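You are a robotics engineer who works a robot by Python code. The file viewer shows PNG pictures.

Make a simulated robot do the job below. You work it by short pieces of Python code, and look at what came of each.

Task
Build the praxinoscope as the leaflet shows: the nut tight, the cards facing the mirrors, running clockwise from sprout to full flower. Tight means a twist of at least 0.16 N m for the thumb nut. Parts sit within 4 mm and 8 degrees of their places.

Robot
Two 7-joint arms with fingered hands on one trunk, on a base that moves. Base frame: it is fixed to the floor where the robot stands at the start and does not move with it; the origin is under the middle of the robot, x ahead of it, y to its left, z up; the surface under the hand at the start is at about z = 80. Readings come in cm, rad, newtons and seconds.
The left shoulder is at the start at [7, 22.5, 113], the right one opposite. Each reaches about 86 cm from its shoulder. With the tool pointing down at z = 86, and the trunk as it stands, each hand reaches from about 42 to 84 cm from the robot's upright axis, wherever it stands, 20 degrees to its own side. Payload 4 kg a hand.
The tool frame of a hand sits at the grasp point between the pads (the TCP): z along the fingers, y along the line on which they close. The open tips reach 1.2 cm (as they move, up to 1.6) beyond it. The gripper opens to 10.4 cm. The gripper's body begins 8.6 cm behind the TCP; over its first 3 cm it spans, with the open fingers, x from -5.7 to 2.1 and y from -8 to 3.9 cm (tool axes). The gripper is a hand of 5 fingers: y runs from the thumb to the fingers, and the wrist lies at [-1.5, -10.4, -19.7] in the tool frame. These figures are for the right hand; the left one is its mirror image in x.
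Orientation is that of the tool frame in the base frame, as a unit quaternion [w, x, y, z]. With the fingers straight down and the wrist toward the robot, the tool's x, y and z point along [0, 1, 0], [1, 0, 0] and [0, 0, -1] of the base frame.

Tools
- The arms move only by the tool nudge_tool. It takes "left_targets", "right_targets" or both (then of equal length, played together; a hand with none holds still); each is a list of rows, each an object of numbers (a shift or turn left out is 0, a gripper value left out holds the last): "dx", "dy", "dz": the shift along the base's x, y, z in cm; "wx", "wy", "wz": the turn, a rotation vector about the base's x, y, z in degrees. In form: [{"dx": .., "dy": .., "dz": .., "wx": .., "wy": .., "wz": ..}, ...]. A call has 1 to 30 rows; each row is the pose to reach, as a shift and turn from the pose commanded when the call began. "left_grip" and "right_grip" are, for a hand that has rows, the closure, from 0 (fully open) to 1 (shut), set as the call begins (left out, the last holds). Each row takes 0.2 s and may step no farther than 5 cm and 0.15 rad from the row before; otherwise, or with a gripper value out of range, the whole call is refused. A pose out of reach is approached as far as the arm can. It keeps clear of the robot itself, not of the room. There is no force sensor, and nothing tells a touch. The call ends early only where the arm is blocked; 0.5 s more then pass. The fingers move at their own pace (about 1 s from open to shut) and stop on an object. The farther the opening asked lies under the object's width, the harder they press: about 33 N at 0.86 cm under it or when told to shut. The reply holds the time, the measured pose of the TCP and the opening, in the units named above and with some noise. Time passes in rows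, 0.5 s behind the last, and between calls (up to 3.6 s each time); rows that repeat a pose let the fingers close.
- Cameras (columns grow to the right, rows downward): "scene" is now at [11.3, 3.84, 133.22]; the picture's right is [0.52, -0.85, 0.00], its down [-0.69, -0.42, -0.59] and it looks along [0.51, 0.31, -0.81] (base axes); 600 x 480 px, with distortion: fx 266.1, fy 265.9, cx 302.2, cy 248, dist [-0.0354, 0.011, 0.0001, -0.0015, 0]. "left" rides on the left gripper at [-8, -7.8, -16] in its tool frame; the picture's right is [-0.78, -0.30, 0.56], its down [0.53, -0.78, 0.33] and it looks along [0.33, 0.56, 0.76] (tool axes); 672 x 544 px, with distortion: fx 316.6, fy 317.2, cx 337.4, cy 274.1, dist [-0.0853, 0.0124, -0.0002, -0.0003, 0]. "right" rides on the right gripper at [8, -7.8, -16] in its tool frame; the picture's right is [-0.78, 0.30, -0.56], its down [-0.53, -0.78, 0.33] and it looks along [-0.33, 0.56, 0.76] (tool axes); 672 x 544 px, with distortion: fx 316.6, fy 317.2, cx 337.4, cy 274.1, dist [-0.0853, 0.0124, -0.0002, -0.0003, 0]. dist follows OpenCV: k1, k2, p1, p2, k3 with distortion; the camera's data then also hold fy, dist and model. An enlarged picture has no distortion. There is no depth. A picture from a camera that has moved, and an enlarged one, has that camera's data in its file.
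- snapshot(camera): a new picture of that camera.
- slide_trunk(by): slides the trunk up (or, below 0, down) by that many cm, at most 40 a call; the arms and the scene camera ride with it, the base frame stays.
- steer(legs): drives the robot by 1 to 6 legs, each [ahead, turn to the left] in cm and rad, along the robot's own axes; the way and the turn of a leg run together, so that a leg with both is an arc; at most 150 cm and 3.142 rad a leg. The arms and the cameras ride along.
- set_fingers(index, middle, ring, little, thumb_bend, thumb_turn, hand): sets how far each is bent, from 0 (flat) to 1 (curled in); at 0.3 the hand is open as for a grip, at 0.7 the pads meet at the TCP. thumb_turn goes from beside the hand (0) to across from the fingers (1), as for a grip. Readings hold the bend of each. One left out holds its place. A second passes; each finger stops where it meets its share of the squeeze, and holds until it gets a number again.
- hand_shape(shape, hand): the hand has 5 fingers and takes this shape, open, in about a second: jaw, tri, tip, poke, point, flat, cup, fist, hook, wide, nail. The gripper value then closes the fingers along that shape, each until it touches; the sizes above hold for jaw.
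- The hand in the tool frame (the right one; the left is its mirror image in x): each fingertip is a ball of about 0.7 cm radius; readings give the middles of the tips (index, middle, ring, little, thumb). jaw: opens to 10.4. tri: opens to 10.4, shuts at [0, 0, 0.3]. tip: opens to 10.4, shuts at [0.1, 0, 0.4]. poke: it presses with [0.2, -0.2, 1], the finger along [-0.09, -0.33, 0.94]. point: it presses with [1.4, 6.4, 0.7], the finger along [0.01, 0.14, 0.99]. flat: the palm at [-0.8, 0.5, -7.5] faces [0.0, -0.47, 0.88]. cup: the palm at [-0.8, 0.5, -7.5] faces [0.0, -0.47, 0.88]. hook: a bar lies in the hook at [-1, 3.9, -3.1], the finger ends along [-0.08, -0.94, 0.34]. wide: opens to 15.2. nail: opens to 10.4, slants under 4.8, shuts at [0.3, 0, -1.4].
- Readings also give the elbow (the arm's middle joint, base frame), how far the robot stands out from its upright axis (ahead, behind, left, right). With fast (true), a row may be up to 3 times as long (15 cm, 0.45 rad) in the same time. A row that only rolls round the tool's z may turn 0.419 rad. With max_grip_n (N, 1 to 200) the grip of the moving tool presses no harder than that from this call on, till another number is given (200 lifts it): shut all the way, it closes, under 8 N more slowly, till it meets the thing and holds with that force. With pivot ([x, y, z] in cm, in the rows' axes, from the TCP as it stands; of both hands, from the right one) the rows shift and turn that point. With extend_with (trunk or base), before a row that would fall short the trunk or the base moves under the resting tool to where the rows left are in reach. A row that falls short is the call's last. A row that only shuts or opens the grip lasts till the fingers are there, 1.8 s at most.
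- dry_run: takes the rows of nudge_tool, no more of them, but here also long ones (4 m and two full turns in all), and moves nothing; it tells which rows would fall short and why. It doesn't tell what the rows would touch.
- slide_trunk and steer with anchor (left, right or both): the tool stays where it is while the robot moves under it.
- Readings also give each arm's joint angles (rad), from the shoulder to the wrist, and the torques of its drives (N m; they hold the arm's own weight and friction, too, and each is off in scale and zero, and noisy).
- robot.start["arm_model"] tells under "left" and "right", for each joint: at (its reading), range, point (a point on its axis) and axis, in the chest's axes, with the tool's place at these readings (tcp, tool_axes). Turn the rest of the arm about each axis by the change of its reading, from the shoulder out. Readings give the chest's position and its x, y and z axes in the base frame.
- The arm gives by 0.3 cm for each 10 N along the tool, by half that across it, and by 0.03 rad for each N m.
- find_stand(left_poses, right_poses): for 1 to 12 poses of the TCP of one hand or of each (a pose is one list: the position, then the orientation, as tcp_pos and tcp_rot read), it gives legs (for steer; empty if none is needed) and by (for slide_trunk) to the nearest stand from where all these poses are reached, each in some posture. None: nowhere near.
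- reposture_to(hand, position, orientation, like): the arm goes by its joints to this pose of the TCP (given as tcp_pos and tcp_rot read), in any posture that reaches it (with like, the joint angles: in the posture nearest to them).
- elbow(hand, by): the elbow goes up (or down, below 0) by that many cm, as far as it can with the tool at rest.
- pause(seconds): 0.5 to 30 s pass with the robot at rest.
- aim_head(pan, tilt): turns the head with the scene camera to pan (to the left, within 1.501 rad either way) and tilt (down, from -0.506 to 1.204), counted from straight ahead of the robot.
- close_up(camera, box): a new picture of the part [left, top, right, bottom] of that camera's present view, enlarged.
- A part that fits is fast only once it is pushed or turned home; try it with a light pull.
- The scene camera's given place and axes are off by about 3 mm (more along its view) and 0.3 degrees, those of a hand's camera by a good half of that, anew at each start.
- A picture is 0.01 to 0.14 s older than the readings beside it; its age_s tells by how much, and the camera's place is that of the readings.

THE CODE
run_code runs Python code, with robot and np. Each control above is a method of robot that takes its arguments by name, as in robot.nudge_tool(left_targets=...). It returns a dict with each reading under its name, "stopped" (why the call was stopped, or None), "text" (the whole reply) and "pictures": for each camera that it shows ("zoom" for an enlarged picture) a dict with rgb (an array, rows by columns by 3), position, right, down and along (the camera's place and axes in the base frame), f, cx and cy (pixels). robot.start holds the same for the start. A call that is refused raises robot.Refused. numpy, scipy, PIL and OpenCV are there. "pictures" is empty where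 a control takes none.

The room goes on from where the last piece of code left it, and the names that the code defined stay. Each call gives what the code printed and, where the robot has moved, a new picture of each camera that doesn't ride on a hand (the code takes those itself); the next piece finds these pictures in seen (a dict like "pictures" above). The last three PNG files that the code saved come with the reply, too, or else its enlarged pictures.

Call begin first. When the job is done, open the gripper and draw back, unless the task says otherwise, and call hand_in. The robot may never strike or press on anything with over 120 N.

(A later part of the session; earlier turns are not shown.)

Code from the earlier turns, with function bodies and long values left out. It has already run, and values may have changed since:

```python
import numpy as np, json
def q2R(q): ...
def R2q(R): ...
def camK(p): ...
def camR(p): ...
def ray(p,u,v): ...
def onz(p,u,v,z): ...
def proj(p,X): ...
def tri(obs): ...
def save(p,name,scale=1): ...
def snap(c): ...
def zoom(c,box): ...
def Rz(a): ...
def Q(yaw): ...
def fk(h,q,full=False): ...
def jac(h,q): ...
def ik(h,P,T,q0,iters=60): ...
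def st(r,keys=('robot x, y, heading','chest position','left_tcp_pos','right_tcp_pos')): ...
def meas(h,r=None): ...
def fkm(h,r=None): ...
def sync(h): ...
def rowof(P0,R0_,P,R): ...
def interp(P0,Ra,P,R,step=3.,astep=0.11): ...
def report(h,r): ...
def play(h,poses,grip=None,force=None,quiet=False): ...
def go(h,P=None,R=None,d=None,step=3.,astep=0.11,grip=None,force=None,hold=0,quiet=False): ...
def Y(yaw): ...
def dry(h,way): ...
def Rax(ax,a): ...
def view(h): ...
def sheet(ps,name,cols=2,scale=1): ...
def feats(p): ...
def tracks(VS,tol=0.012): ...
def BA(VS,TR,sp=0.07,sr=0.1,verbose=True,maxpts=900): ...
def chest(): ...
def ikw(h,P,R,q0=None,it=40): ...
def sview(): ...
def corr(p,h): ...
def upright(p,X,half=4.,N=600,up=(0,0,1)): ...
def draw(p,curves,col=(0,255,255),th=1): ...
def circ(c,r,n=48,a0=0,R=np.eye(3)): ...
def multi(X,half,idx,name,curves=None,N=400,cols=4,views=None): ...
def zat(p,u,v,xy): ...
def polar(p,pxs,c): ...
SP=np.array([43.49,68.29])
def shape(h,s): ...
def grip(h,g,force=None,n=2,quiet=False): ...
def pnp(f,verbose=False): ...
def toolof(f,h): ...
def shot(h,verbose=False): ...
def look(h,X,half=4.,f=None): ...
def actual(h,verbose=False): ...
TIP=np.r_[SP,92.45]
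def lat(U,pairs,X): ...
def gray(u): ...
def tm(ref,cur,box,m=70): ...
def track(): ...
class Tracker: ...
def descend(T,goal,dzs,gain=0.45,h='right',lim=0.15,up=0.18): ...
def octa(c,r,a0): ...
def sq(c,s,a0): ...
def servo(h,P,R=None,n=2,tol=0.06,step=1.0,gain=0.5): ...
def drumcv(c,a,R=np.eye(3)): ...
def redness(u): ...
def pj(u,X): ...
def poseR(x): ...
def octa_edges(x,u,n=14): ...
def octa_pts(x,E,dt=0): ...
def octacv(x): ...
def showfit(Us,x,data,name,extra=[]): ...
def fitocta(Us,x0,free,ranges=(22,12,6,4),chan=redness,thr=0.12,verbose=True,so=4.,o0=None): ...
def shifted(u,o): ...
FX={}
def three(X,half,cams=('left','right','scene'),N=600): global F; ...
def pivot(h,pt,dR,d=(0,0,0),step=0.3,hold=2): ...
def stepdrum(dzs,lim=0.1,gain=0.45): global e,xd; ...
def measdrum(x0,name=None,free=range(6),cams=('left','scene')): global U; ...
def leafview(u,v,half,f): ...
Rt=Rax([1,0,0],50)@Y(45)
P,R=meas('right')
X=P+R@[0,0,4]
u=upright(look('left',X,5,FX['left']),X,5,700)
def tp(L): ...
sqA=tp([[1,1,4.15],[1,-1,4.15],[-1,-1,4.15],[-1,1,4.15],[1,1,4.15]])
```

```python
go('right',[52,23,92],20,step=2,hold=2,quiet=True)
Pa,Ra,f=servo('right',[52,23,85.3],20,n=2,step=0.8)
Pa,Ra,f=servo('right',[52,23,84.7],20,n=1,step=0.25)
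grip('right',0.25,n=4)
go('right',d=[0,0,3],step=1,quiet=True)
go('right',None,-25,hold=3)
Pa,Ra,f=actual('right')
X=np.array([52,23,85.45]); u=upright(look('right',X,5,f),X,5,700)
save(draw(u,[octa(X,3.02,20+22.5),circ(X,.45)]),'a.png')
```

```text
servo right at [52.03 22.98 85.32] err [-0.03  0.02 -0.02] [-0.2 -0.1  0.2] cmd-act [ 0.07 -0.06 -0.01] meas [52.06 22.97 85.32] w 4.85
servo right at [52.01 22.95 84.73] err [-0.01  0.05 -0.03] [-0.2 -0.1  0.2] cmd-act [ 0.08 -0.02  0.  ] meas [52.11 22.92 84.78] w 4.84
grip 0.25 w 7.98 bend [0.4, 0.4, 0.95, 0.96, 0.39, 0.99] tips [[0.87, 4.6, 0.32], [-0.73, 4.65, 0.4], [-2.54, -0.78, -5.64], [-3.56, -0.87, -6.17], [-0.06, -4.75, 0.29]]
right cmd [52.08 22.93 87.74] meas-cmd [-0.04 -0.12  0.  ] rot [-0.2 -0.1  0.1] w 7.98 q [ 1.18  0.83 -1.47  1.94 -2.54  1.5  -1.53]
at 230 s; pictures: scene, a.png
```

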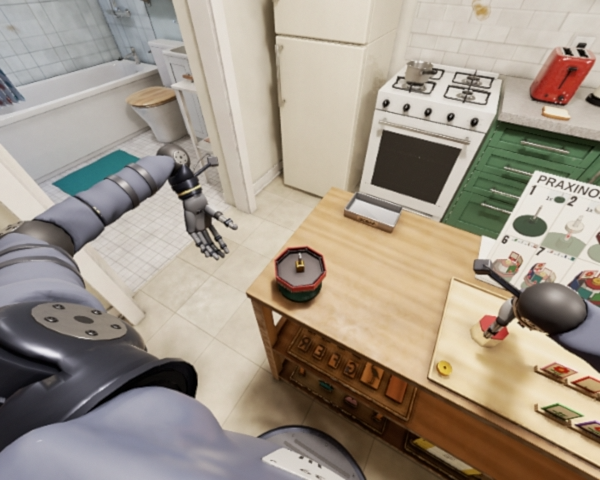

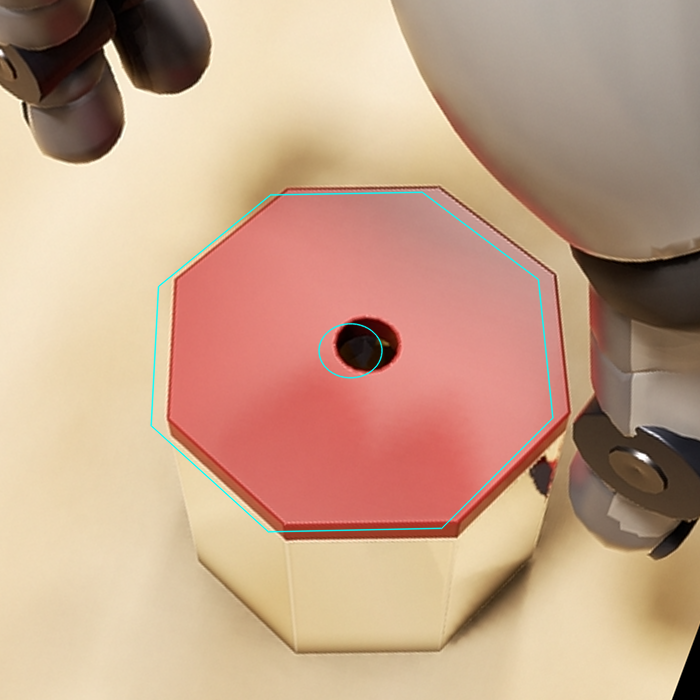

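```python
PR2=onz(u,367.5,344.5,85.45);print(PR2)
tgt=PR2+Y(-25)@[0,0.17,0]
Pa,Ra,f=servo('right',[tgt[0],tgt[1],84.68],-25,n=3,step=0.5)
grip('right',1.0,force=12,n=6)
Pa,Ra,f=actual('right'); offp=Ra.T@(PR2-Pa);print(Pa,offp)
u2=draw(upright(look('right',PR2,5,f),PR2,5,700),[octa(PR2,3.02,42.5),circ(PR2,.45)])
go('right',d=[0,0,4],step=0.8,quiet=True)
go('right',[50,35,101],5,step=2,quiet=True)
go('right',[45,60,100],37,step=2.5,quiet=True)
go('right',[SP[0]+.25,SP[1]+.1,97.4],37,step=1.2,hold=3)
X=np.r_[SP,93];U=three(X,6,N=700)
sheet([draw(u,[[TIP+[0,0,6],np.r_[SP,85]]]) for u in U]+[u2],'a.png',2)
```

```text
[51.792 22.833 85.45 ]
servo right at [51.96 22.88 84.7 ] err [-0.02 -0.11 -0.02] [ 0.1  0.1 -0.1] cmd-act [ 0.07 -0.15 -0.09] meas [51.95 22.91 84.79] w 7.98
grip 1.0 w 4.89 bend [0.52, 0.53, 1.0, 1.0, 0.49, 1.0] tips [[1.01, 2.92, 0.38], [-0.88, 3.05, 0.44], [-2.5, -0.69, -6.32], [-3.61, -0.8, -6.83], [-0.05, -3.64, 0.38]]
[51.974 22.872 84.679] [-0.113 -0.146 -0.771]
right cmd [43.74 68.39 97.4 ] meas-cmd [0.   0.04 0.07] rot [-0.1  0.1 -0.1] w 4.85 q [ 1.47 -0.18 -1.53  1.44 -2.23  1.27 -2.08]
at 245 s; pictures: scene, a.png
```

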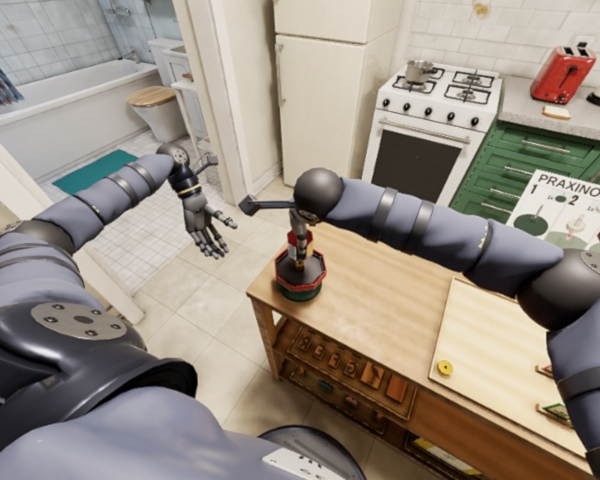

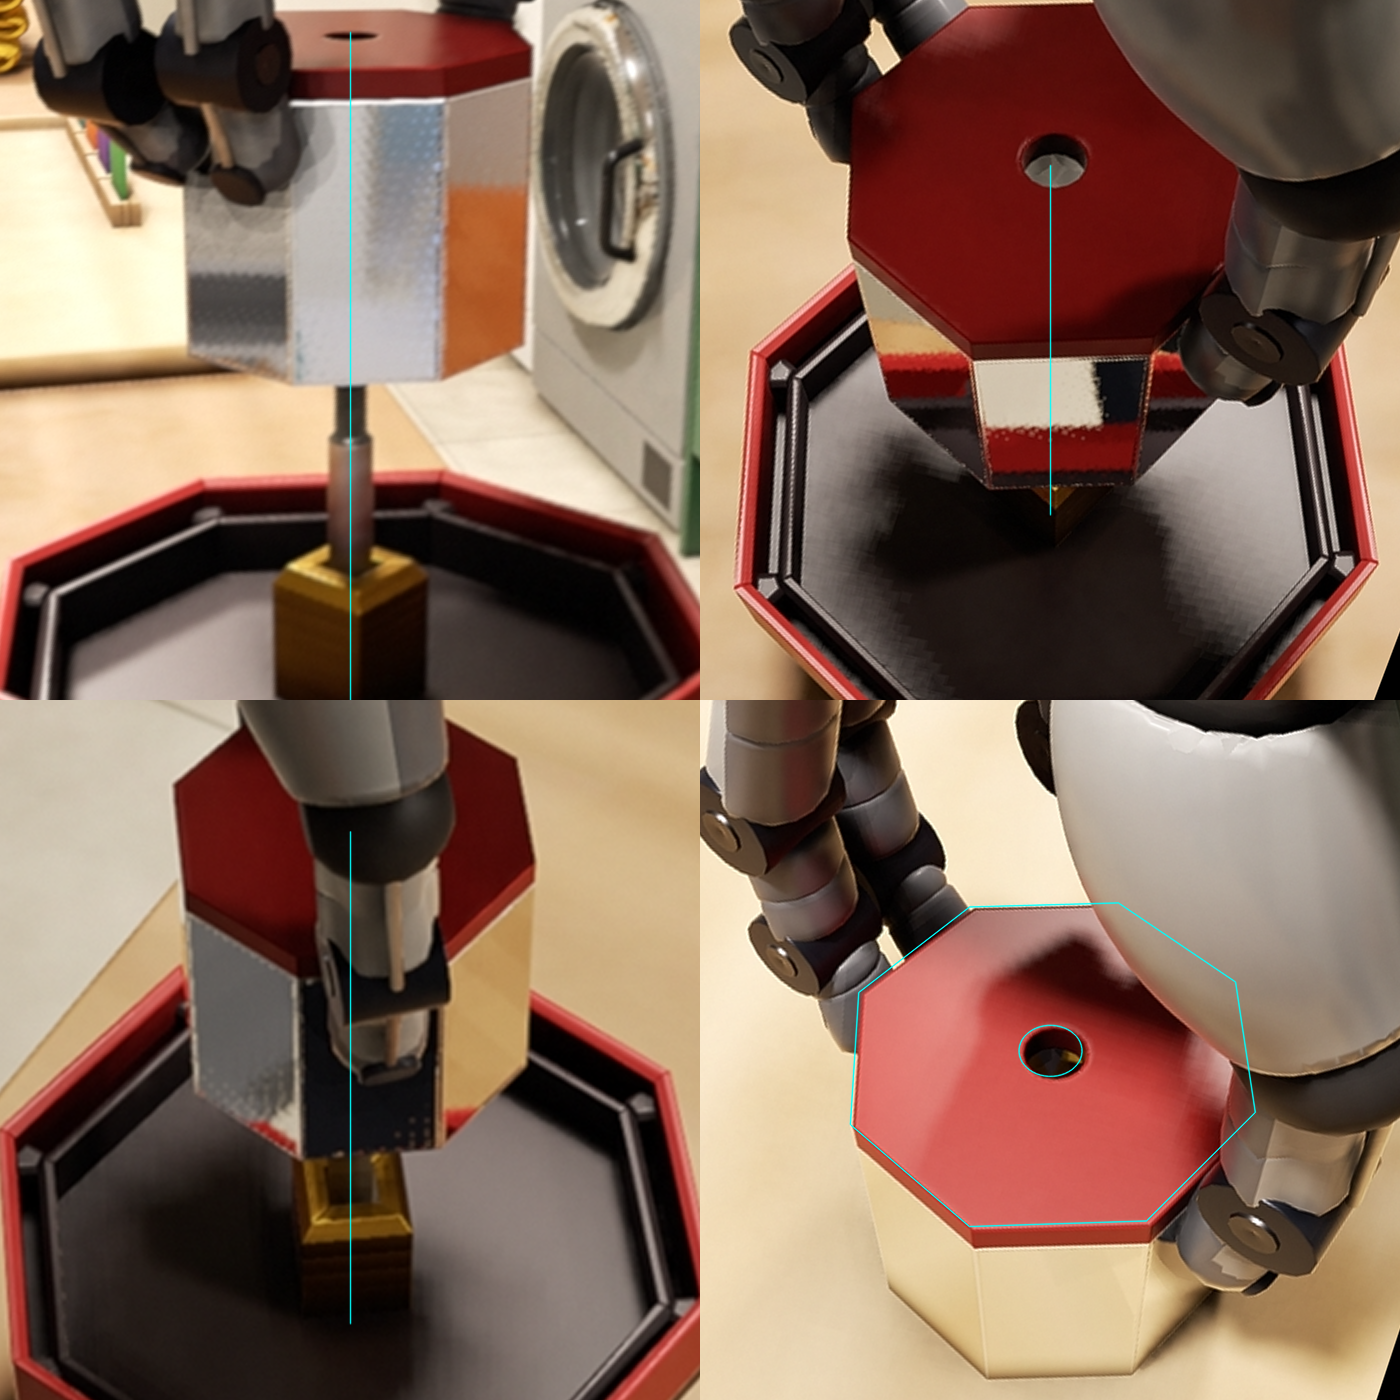

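```python
o=lat(U,[(356.5,351),(361,356),(361,355)],np.r_[SP,93])
go('right',d=[-0.7*o[0],-0.7*o[1],-4.0],step=0.5,hold=3)
X=np.r_[SP,90.5];U=three(X,5,N=700)
sheet([draw(u,[[TIP+[0,0,6],np.r_[SP,85]]]) for u in U],'a.png',3)
```

```text
offset [-0.088 -0.11 ] res [-0.035  0.038 -0.053]
right cmd [43.8  68.47 93.4 ] meas-cmd [-0.06 -0.06 -0.03] rot [-0.1  0.1 -0.1] w 4.85 q [ 1.41 -0.18 -1.6   1.43 -2.29  1.21 -2.05]
at 247 s; pictures: scene
```

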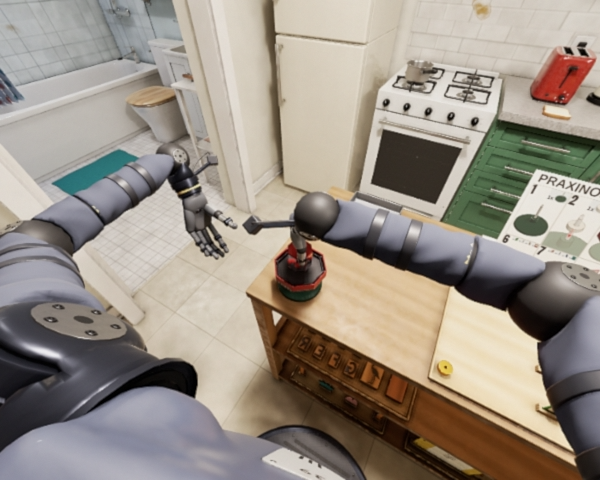

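```python
sheet([draw(u,[[TIP+[0,0,6],np.r_[SP,85]]]) for u in U],'d.png',3)
```

```text
at 247 s; pictures: none, as the robot has not moved
```

```python
sheet([draw(u,[[TIP+[0,0,6],np.r_[SP,85]]]) for u in U],'a.png',2)
```

```text
at 247 s; pictures: a.png
```

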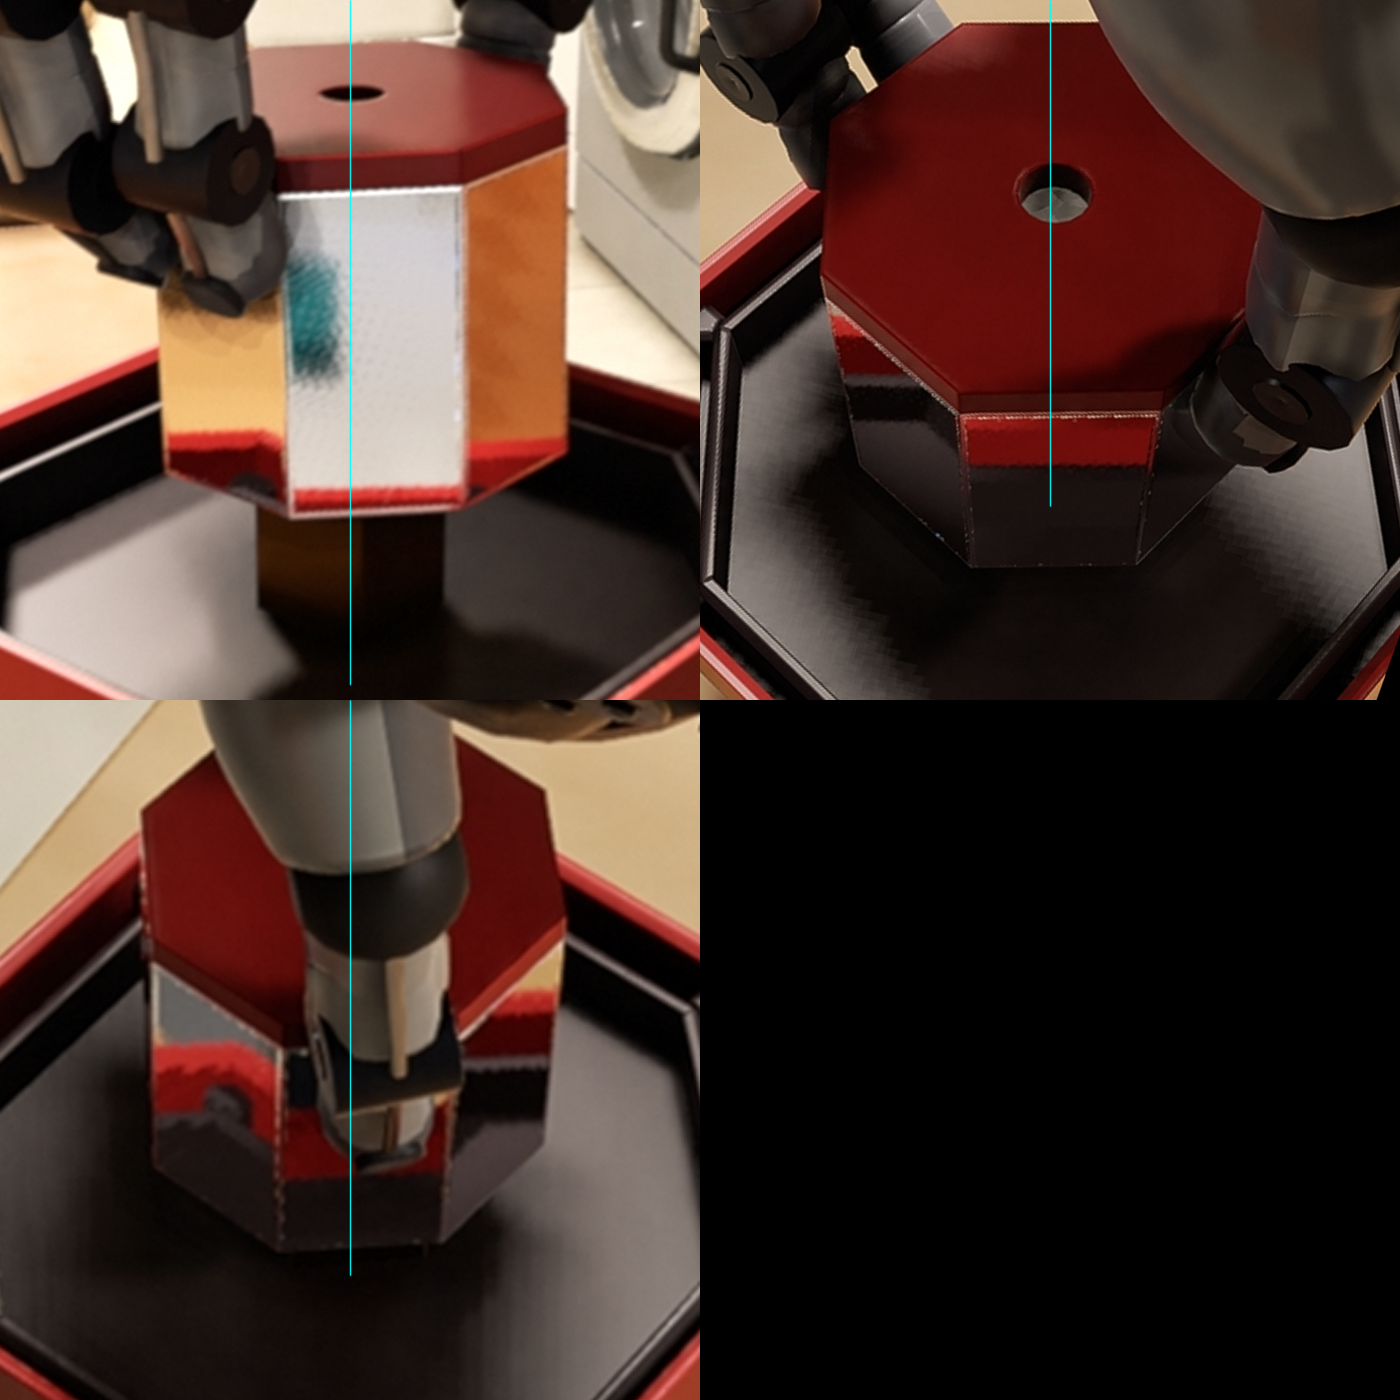

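```python
pivot('right',np.r_[SP,94.15],Rax([0,1,0],-2.1),[0,0,-0.2])
X=np.r_[SP,90.5];U=three(X,5,N=640)
sheet([draw(u,[[TIP+[0,0,6],np.r_[SP,85]]]) for u in U],'a.png',3)
```

```text
at 248 s; pictures: scene, a.png
```

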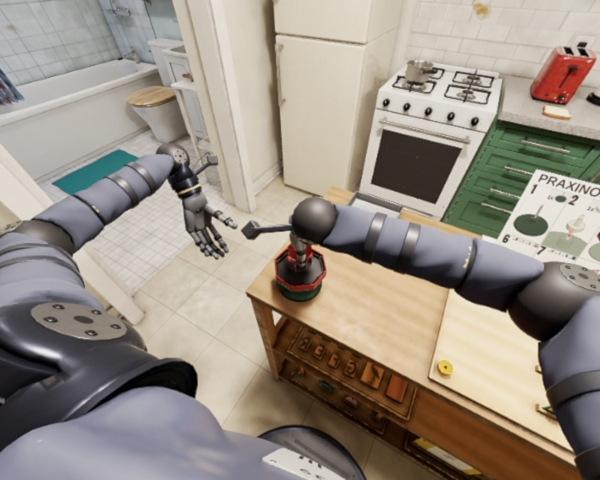

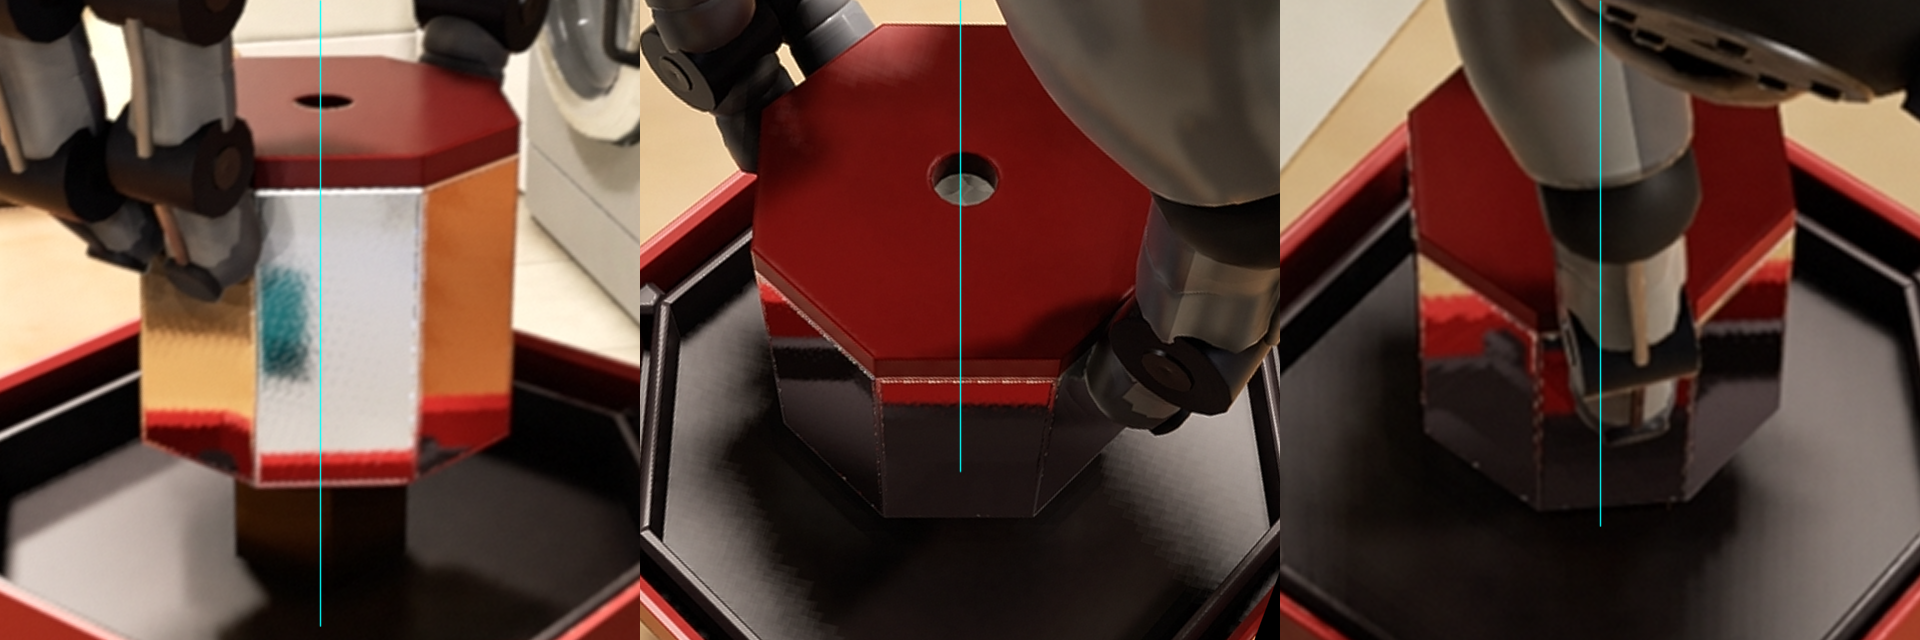

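```python
X0=np.r_[SP,93.5]
U0={h:upright(look(h,X0,4,FX[h]),X0,4) for h in ['left','scene']}
T=Tracker(X0,4,FX,U0,{'left':(240,210,560,390),'scene':(60,260,300,520)})
descend(T,[0.08,0.0],[-0.25,-0.25,-0.25,-0.25,-0.3],gain=0.4)
X=np.r_[SP,90];U=three(X,5,N=640)
sheet([draw(u,[[TIP+[0,0,6],np.r_[SP,85]]]) for u in U],'a.png',3)
```

```text
d [ 0.03  0.   -0.25] D [ 0.04  0.05 -0.18] miss [0.01 0.05 0.07] lat err [-0.04  0.05] [0.94, 0.75] tq [15.64, -1.49, 8.08, 0.76]
d [ 0.01 -0.02 -0.25] D [-0.01 -0.09 -0.49] miss [-0.07 -0.12 -0.06] lat err [-0.09 -0.09] [0.96, 0.65] tq [15.13, -0.54, 7.72, 0.82]
d [ 0.03  0.04 -0.25] D [ 0.08  0.03 -0.84] miss [ 0.05  0.09 -0.11] lat err [0.   0.03] [0.91, 0.57] tq [15.43, -0.36, 7.33, 0.65]
d [-0.   -0.01 -0.25] D [ 0.1  -0.06 -1.08] miss [ 0.02 -0.08  0.01] lat err [ 0.02 -0.06] [0.92, 0.58] tq [14.99, -0.26, 8.04, 0.71]
d [-0.01  0.02 -0.3 ] D [ 0.1   0.01 -1.41] miss [ 0.01  0.05 -0.03] lat err [0.02 0.01] [0.89, 0.55] tq [15.2, -1.24, 7.81, 0.11]
at 252 s; pictures: scene, a.png
```

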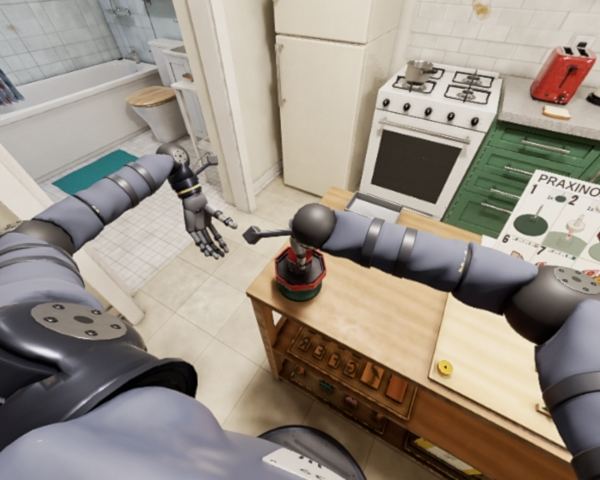

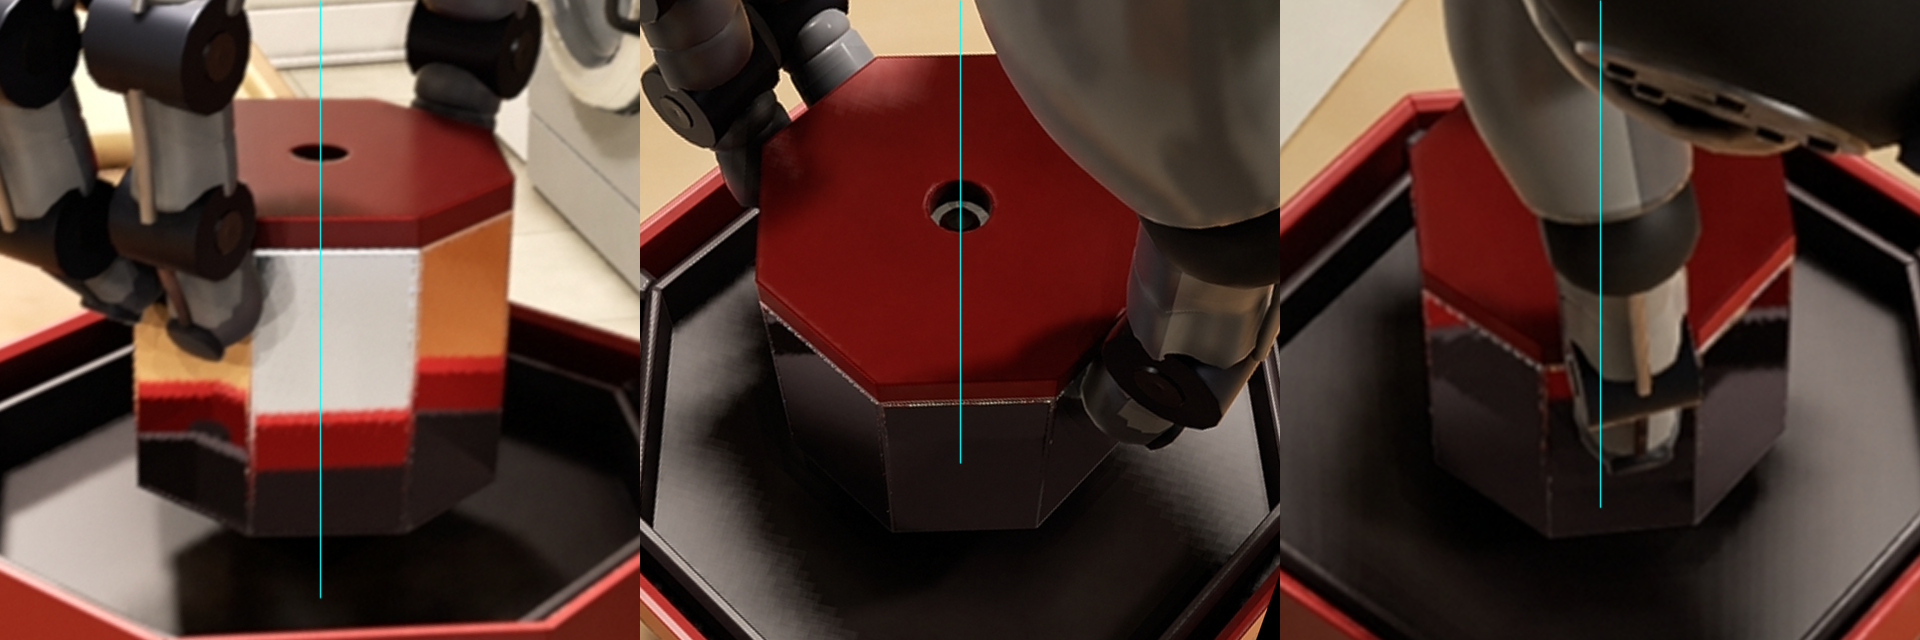

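```python
X0=np.r_[SP,92.3]
U0={h:upright(look(h,X0,4,FX[h]),X0,4) for h in ['left','scene']}
T=Tracker(X0,4,FX,U0,{'left':(380,220,560,410),'scene':(230,300,430,520)})
descend(T,[0.0,0.0],[-0.3,-0.3,-0.3,-0.2,-0.15],gain=0.3,up=0.13)
X=np.r_[SP,89.5];U=three(X,5,N=640)
sheet(U,'a.png',3)
```

```text
d [ 0.   0.  -0.3] D [-0.02  0.03 -0.28] miss [-0.02  0.03  0.02] lat err [-0.02  0.03] [0.97, 0.99] tq [15.49, -1.54, 8.03, 0.84]
d [ 0.01 -0.01 -0.3 ] D [-0.01 -0.06 -0.63] miss [ 0.   -0.08 -0.04] lat err [-0.01 -0.06] [0.91, 0.98] tq [15.08, -0.07, 8.06, -0.05]
d [ 0.    0.02 -0.3 ] D [-0.01 -0.06 -0.93] miss [ 0.   -0.02 -0.01] lat err [-0.01 -0.06] [0.78, 0.97] tq [15.62, -1.56, 7.75, 0.38]
d [ 0.    0.02 -0.2 ] D [-0.04 -0.1  -1.  ] miss [-0.04 -0.06  0.14] lat err [-0.04 -0.1 ] [0.71, 0.97] tq [15.02, -1.46, 7.55, 0.53]
held up?
at 255 s; pictures: scene, a.png
```

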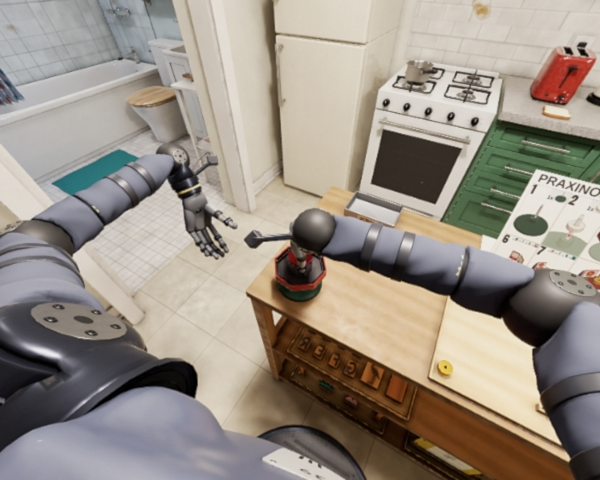

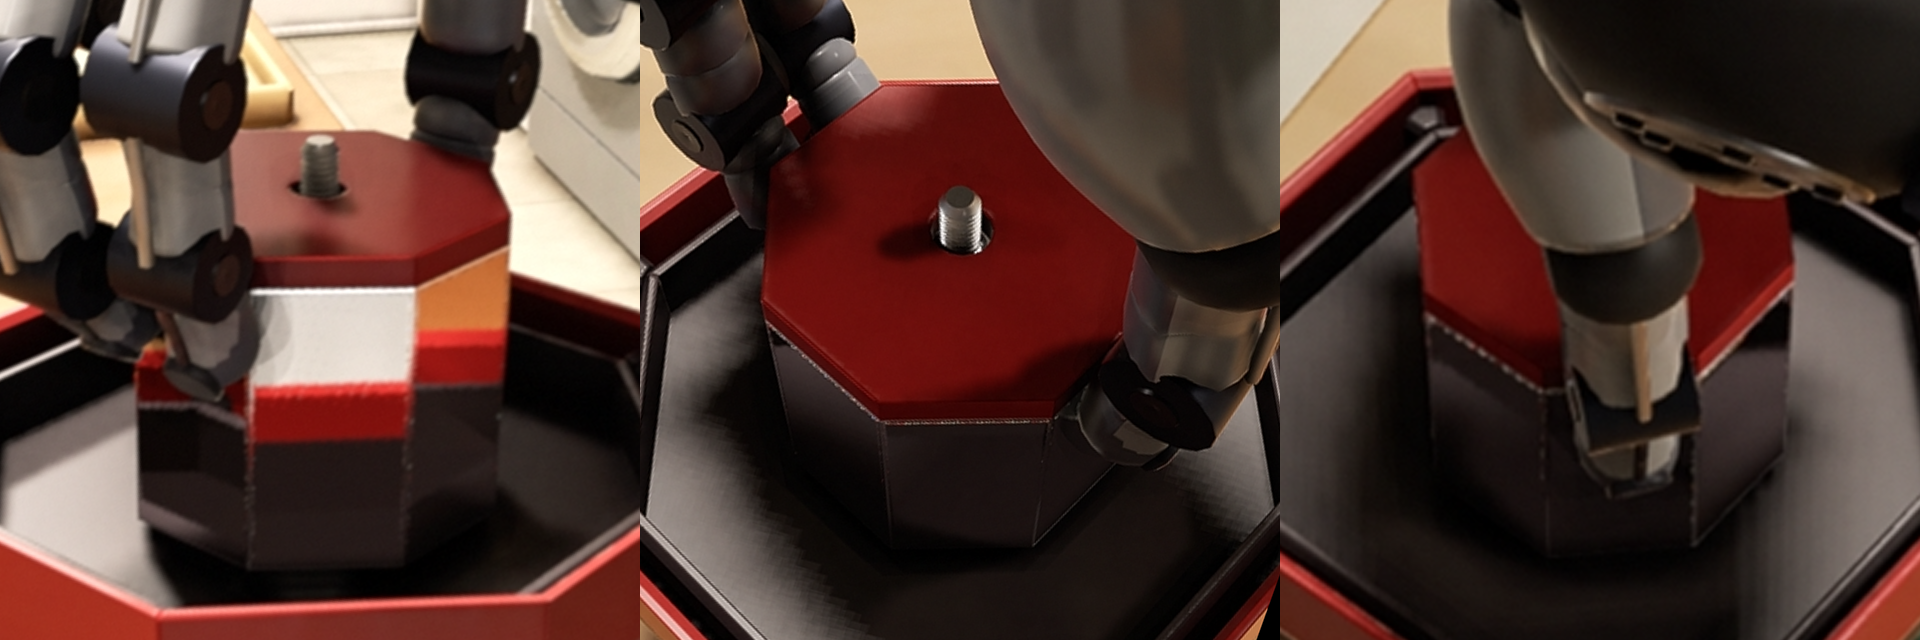

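```python
go('right',d=[0,0.02,-0.22],hold=2)
grip('right',0.33,n=4)
go('right',d=[0,0,6],step=1.2,hold=1)
X=np.r_[SP,89.5];U=three(X,5,N=640)
sheet(U,'a.png',3)
X=np.r_[SP,91.7];U=three(X,2,('left','right'),N=640)
sheet(U,'b.png',2)
```

```text
right cmd [43.91 68.54 90.59] meas-cmd [-0.2 -0.1 -0. ] rot [ 0.1  0.4 -0.2] w 4.89 q [ 1.38 -0.18 -1.66  1.42 -2.37  1.17 -2.  ] 
grip 0.33 w 7.09 bend [0.43, 0.43, 0.95, 0.96, 0.42, 0.99] tips [[0.85, 4.24, 0.38], [-0.86, 4.24, 0.41], [-2.5, -0.73, -5.58], [-3.59, -0.8, -6.22], [0.08, -4.26, 0.33]]
right cmd [43.91 68.54 96.59] meas-cmd [-0.13  0.28 -0.02] rot [ 0.2  0.1 -0.1] w 7.09 q [ 1.45 -0.18 -1.57  1.45 -2.29  1.25 -2.05]
at 258 s; pictures: scene, a.png, b.png
```

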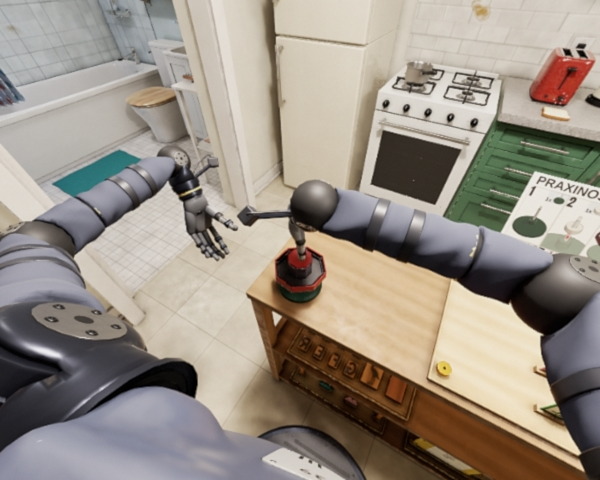

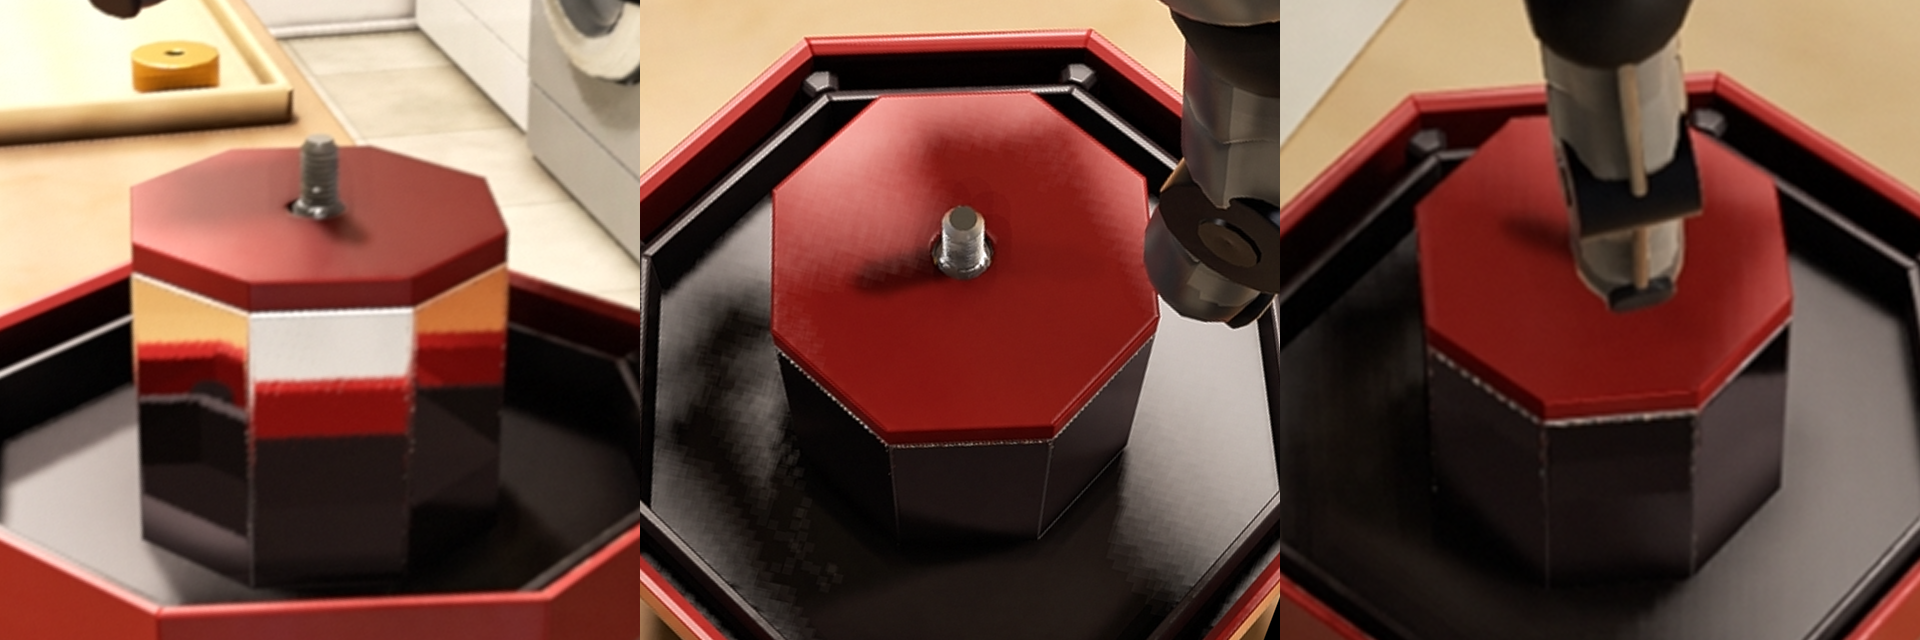

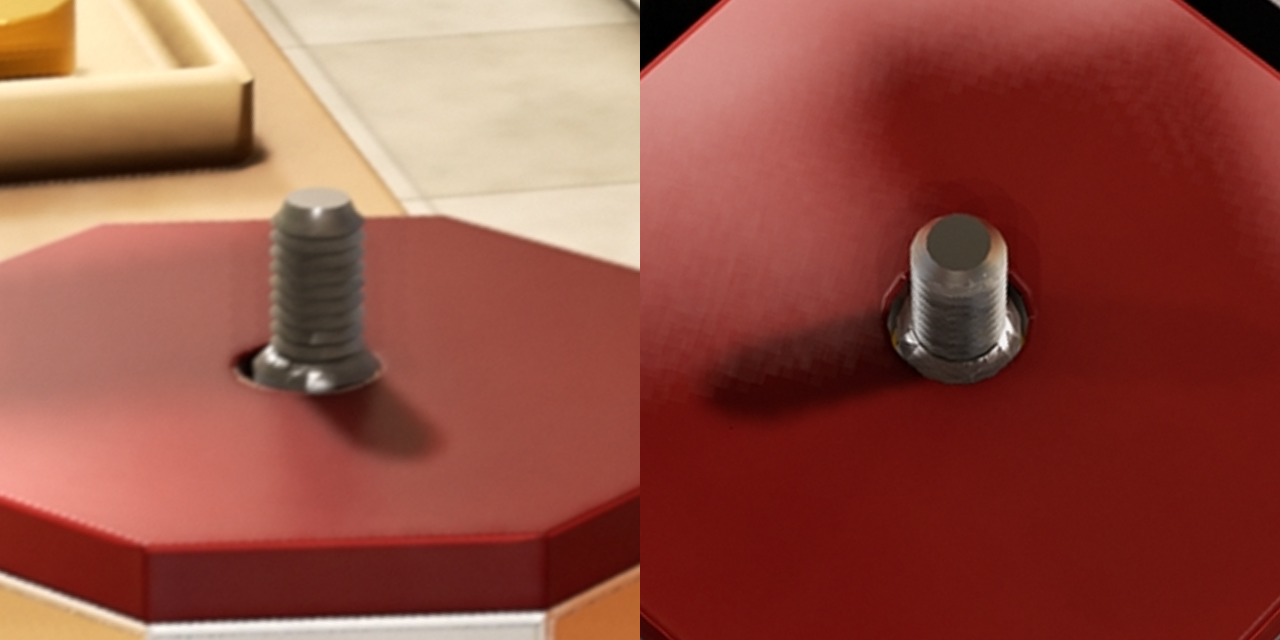

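```python
go('right',[44,45,99],15,quiet=True)
grip('right',0.6)
NU=np.array([39.6,30.0,81.6]); un=[]
for P,yaw in [([46,27,91],0),([42,24,89],-20),([40,28,88],15)]:
    go('right',P,yaw,step=2,hold=3); f=shot('right',True); un.append(upright(look('right',NU,4.5,f),NU,4.5,640))
sheet(un,'a.png',3)
```

```text
grip 0.6 w 4.04 bend [0.54, 0.54, 0.95, 0.96, 0.55, 1.0] tips [[0.92, 2.78, 0.43], [-0.87, 2.73, 0.36], [-2.53, -0.7, -5.53], [-3.68, -0.86, -6.18], [0.03, -2.79, 0.29]]
right cmd [46. 27. 91.] meas-cmd [-0.2  -0.14  0.22] rot [0.1 0.1 0.2] w 4.01 q [ 1.31  0.95 -1.59  2.21 -2.47  1.32 -1.74] 
pnp n 386 near 351 [ 0.112  0.125 -0.026  0.006 -0.028 -0.011] sd [0.012 0.01  0.009] med 0.3408978487353368
right cmd [42. 24. 89.] meas-cmd [-0.15 -0.02  0.1 ] rot [-0.1 -0.2 -0. ] w 4.01 q [ 1.21  0.95 -1.6   2.31 -2.58  1.6  -1.38] 
pnp n 376 near 339 [ 0.075 -0.03   0.16   0.058 -0.026  0.041] sd [0.015 0.01  0.014] med 0.36142388822735694
right cmd [40. 28. 88.] meas-cmd [-0.05 -0.06  0.01] rot [-0.2  0.1 -0. ] w 4.01 q [ 1.23  1.04 -1.68  2.34 -2.6   1.16 -1.86] 
pnp n 360 near 338 [0.065 0.025 0.108 0.062 0.071 0.054] sd [0.013 0.014 0.014] med 0.33170583289930344
at 268 s; pictures: scene, a.png
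```

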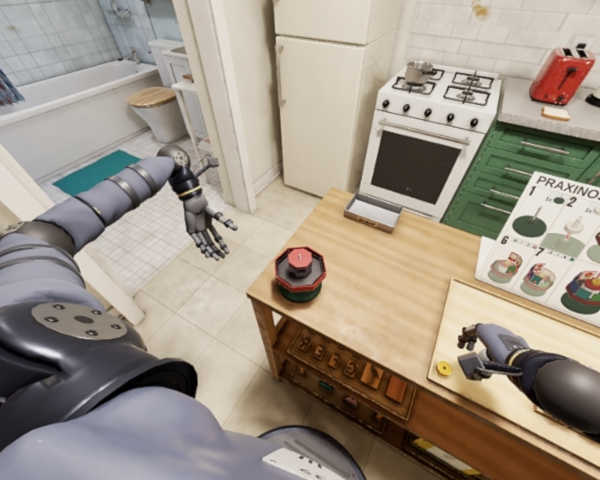

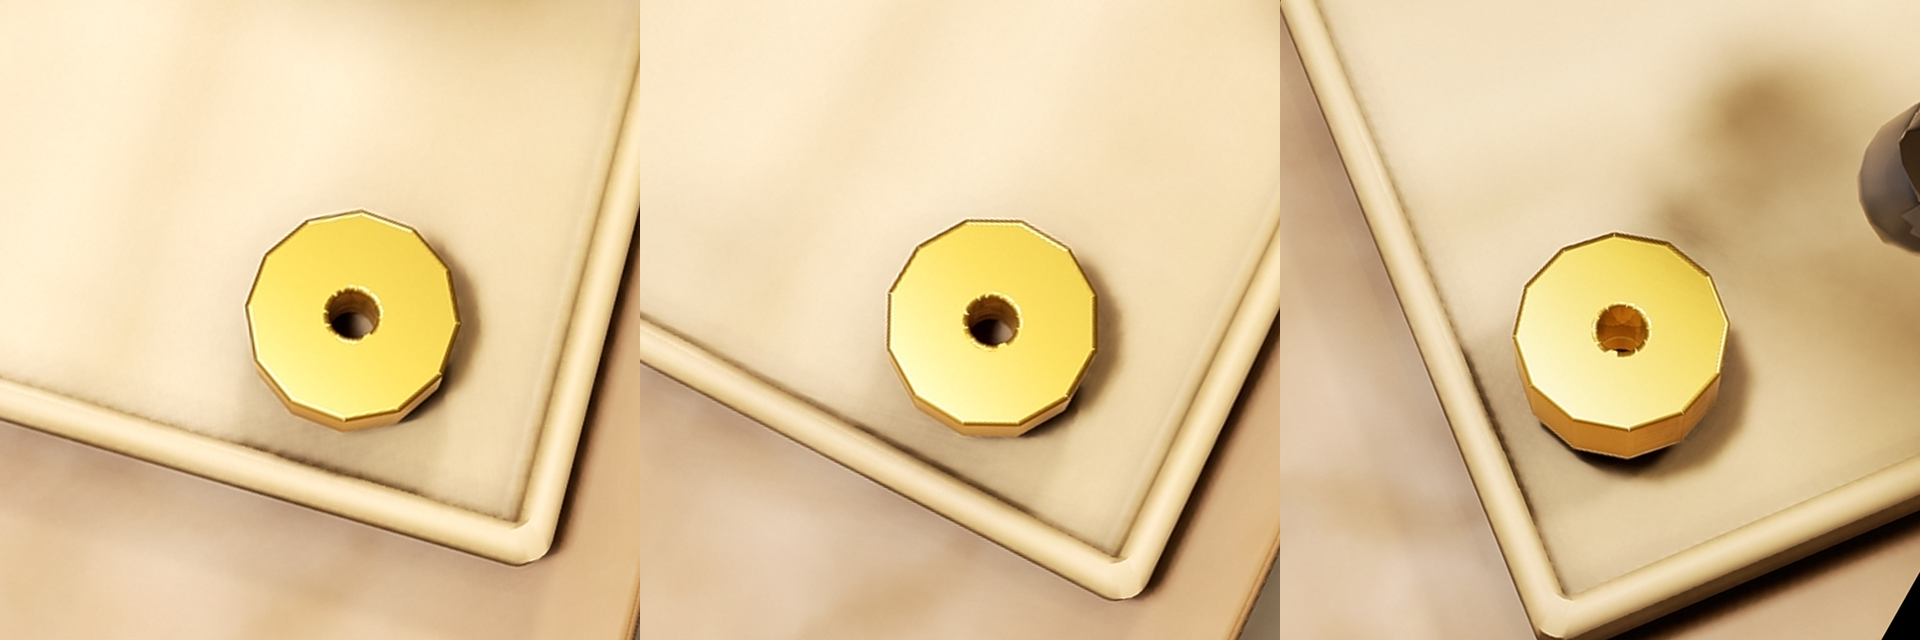

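```python
ux=upright(look('left',NU,4.5,FX['left']),NU,4.5,640)
NU2,e=tri([(un[0],353,314),(un[1],352.5,321),(un[2],341.5,329)]);print(NU2,e)
cr,e=tri([(un[0],533,541),(un[1],483,578),(un[2],274,616)]);print('rim corner',cr,e)
print([np.round(onz(un[0],*p,cr[2]),2) for p in [(0,398),(300,480),(590,300),(630,150)]])
pts=[(361,209),(417,229),(454,271),(461,323),(443,376),(399,411),(344,421),(293,403),(255,360),(245,306),(265,255),(306,219)]
d=np.array([onz(un[0],*p,NU2[2])-NU2 for p in pts]);print(np.hypot(d[:,0],d[:,1]),np.degrees(np.arctan2(d[:,1],d[:,0]))%30)
a=onz(un[2],347,425,NU2[2]);print('bottom',zat(un[2],347,459,a))
save(draw(ux,[circ(NU2,1.5),circ([NU2[0],NU2[1],80.5],1.5),[cr]]),'a.png')
```

```text
[39.154 29.885 82.11 ] [0.005933853683484737, 0.01550797539225865, 0.019303725151069793]
rim corner [35.955 32.177 81.514] [0.0299330761983708, 0.03199368846623447, 0.003734474689998834]
[array([43.61, 32.28, 81.51]), array([39.25, 32.24, 81.51]), array([36.01, 28.66, 81.51]), array([36.  , 26.37, 81.51])]
[1.494 1.496 1.521 1.488 1.502 1.488 1.497 1.494 1.499 1.499 1.479 1.497] [11.632  9.422  9.31  10.917 10.561 10.479 10.835 12.226 11.494 11.745 11.721 11.875]
bottom 80.7186619092478
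at 268 s; pictures: a.png
```

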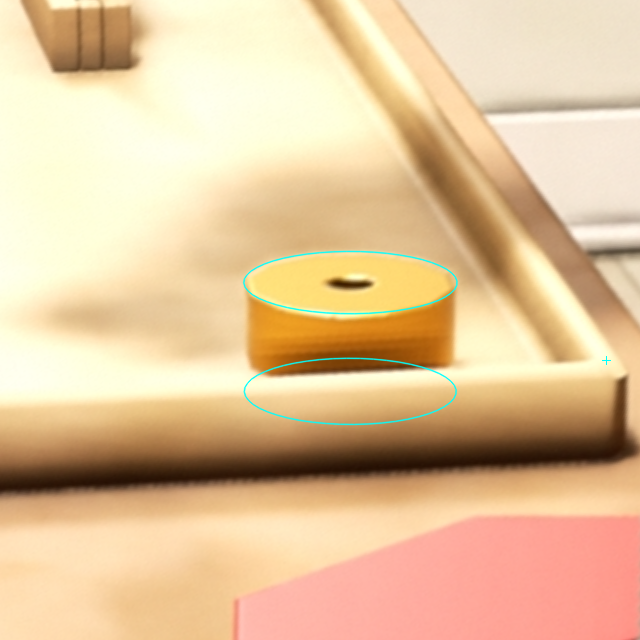

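```python
NU=NU2
grip('right',0.655)
tgt=NU+Y(-28)@[0,-0.05,0]
go('right',[tgt[0],tgt[1],86],-28,step=1.5,hold=3)
ims=[]
for z in [83.6,82.75,82.35]:
    Pa,Ra,f=servo('right',[tgt[0],tgt[1],z],-28,n=2,step=0.4)
    ims.append(draw(upright(look('right',NU,4,f),NU,4),[circ(NU,1.5)]))
ims.append(upright(look('left',NU,4,FX['left']),NU,4))
sheet(ims,'a.png',2)
```

```text
grip 0.655 w 3.32 bend [0.55, 0.56, 0.95, 0.96, 0.57, 1.0] tips [[0.87, 2.56, 0.37], [-0.93, 2.55, 0.44], [-2.4, -0.74, -5.64], [-3.55, -0.8, -6.22], [0.04, -2.5, 0.39]]
right cmd [39.11 29.91 86.  ] meas-cmd [0.02 0.1  0.08] rot [ 0.1  0.1 -0.2] w 3.42 q [ 1.19  0.68 -1.7   2.27 -2.59  1.83 -1.06] 
servo right at [39.1  29.92 83.56] err [ 0.01 -0.01  0.04] [-0.  -0.2  0.2] cmd-act [ 0.01 -0.11  0.05] meas [38.92 29.69 83.58] w 3.42
servo right at [39.01 29.87 82.78] err [ 0.11  0.04 -0.03] [-0.1 -0.2  0.1] cmd-act [ 0.14 -0.11  0.  ] meas [39.02 29.75 82.86] w 3.42
servo right at [39.16 29.93 82.34] err [-0.05 -0.02  0.01] [-0.  -0.2  0.1] cmd-act [ 0.07 -0.13 -0.01] meas [39.17 29.76 82.4 ] w 3.42
at 276 s; pictures: scene, a.png
```

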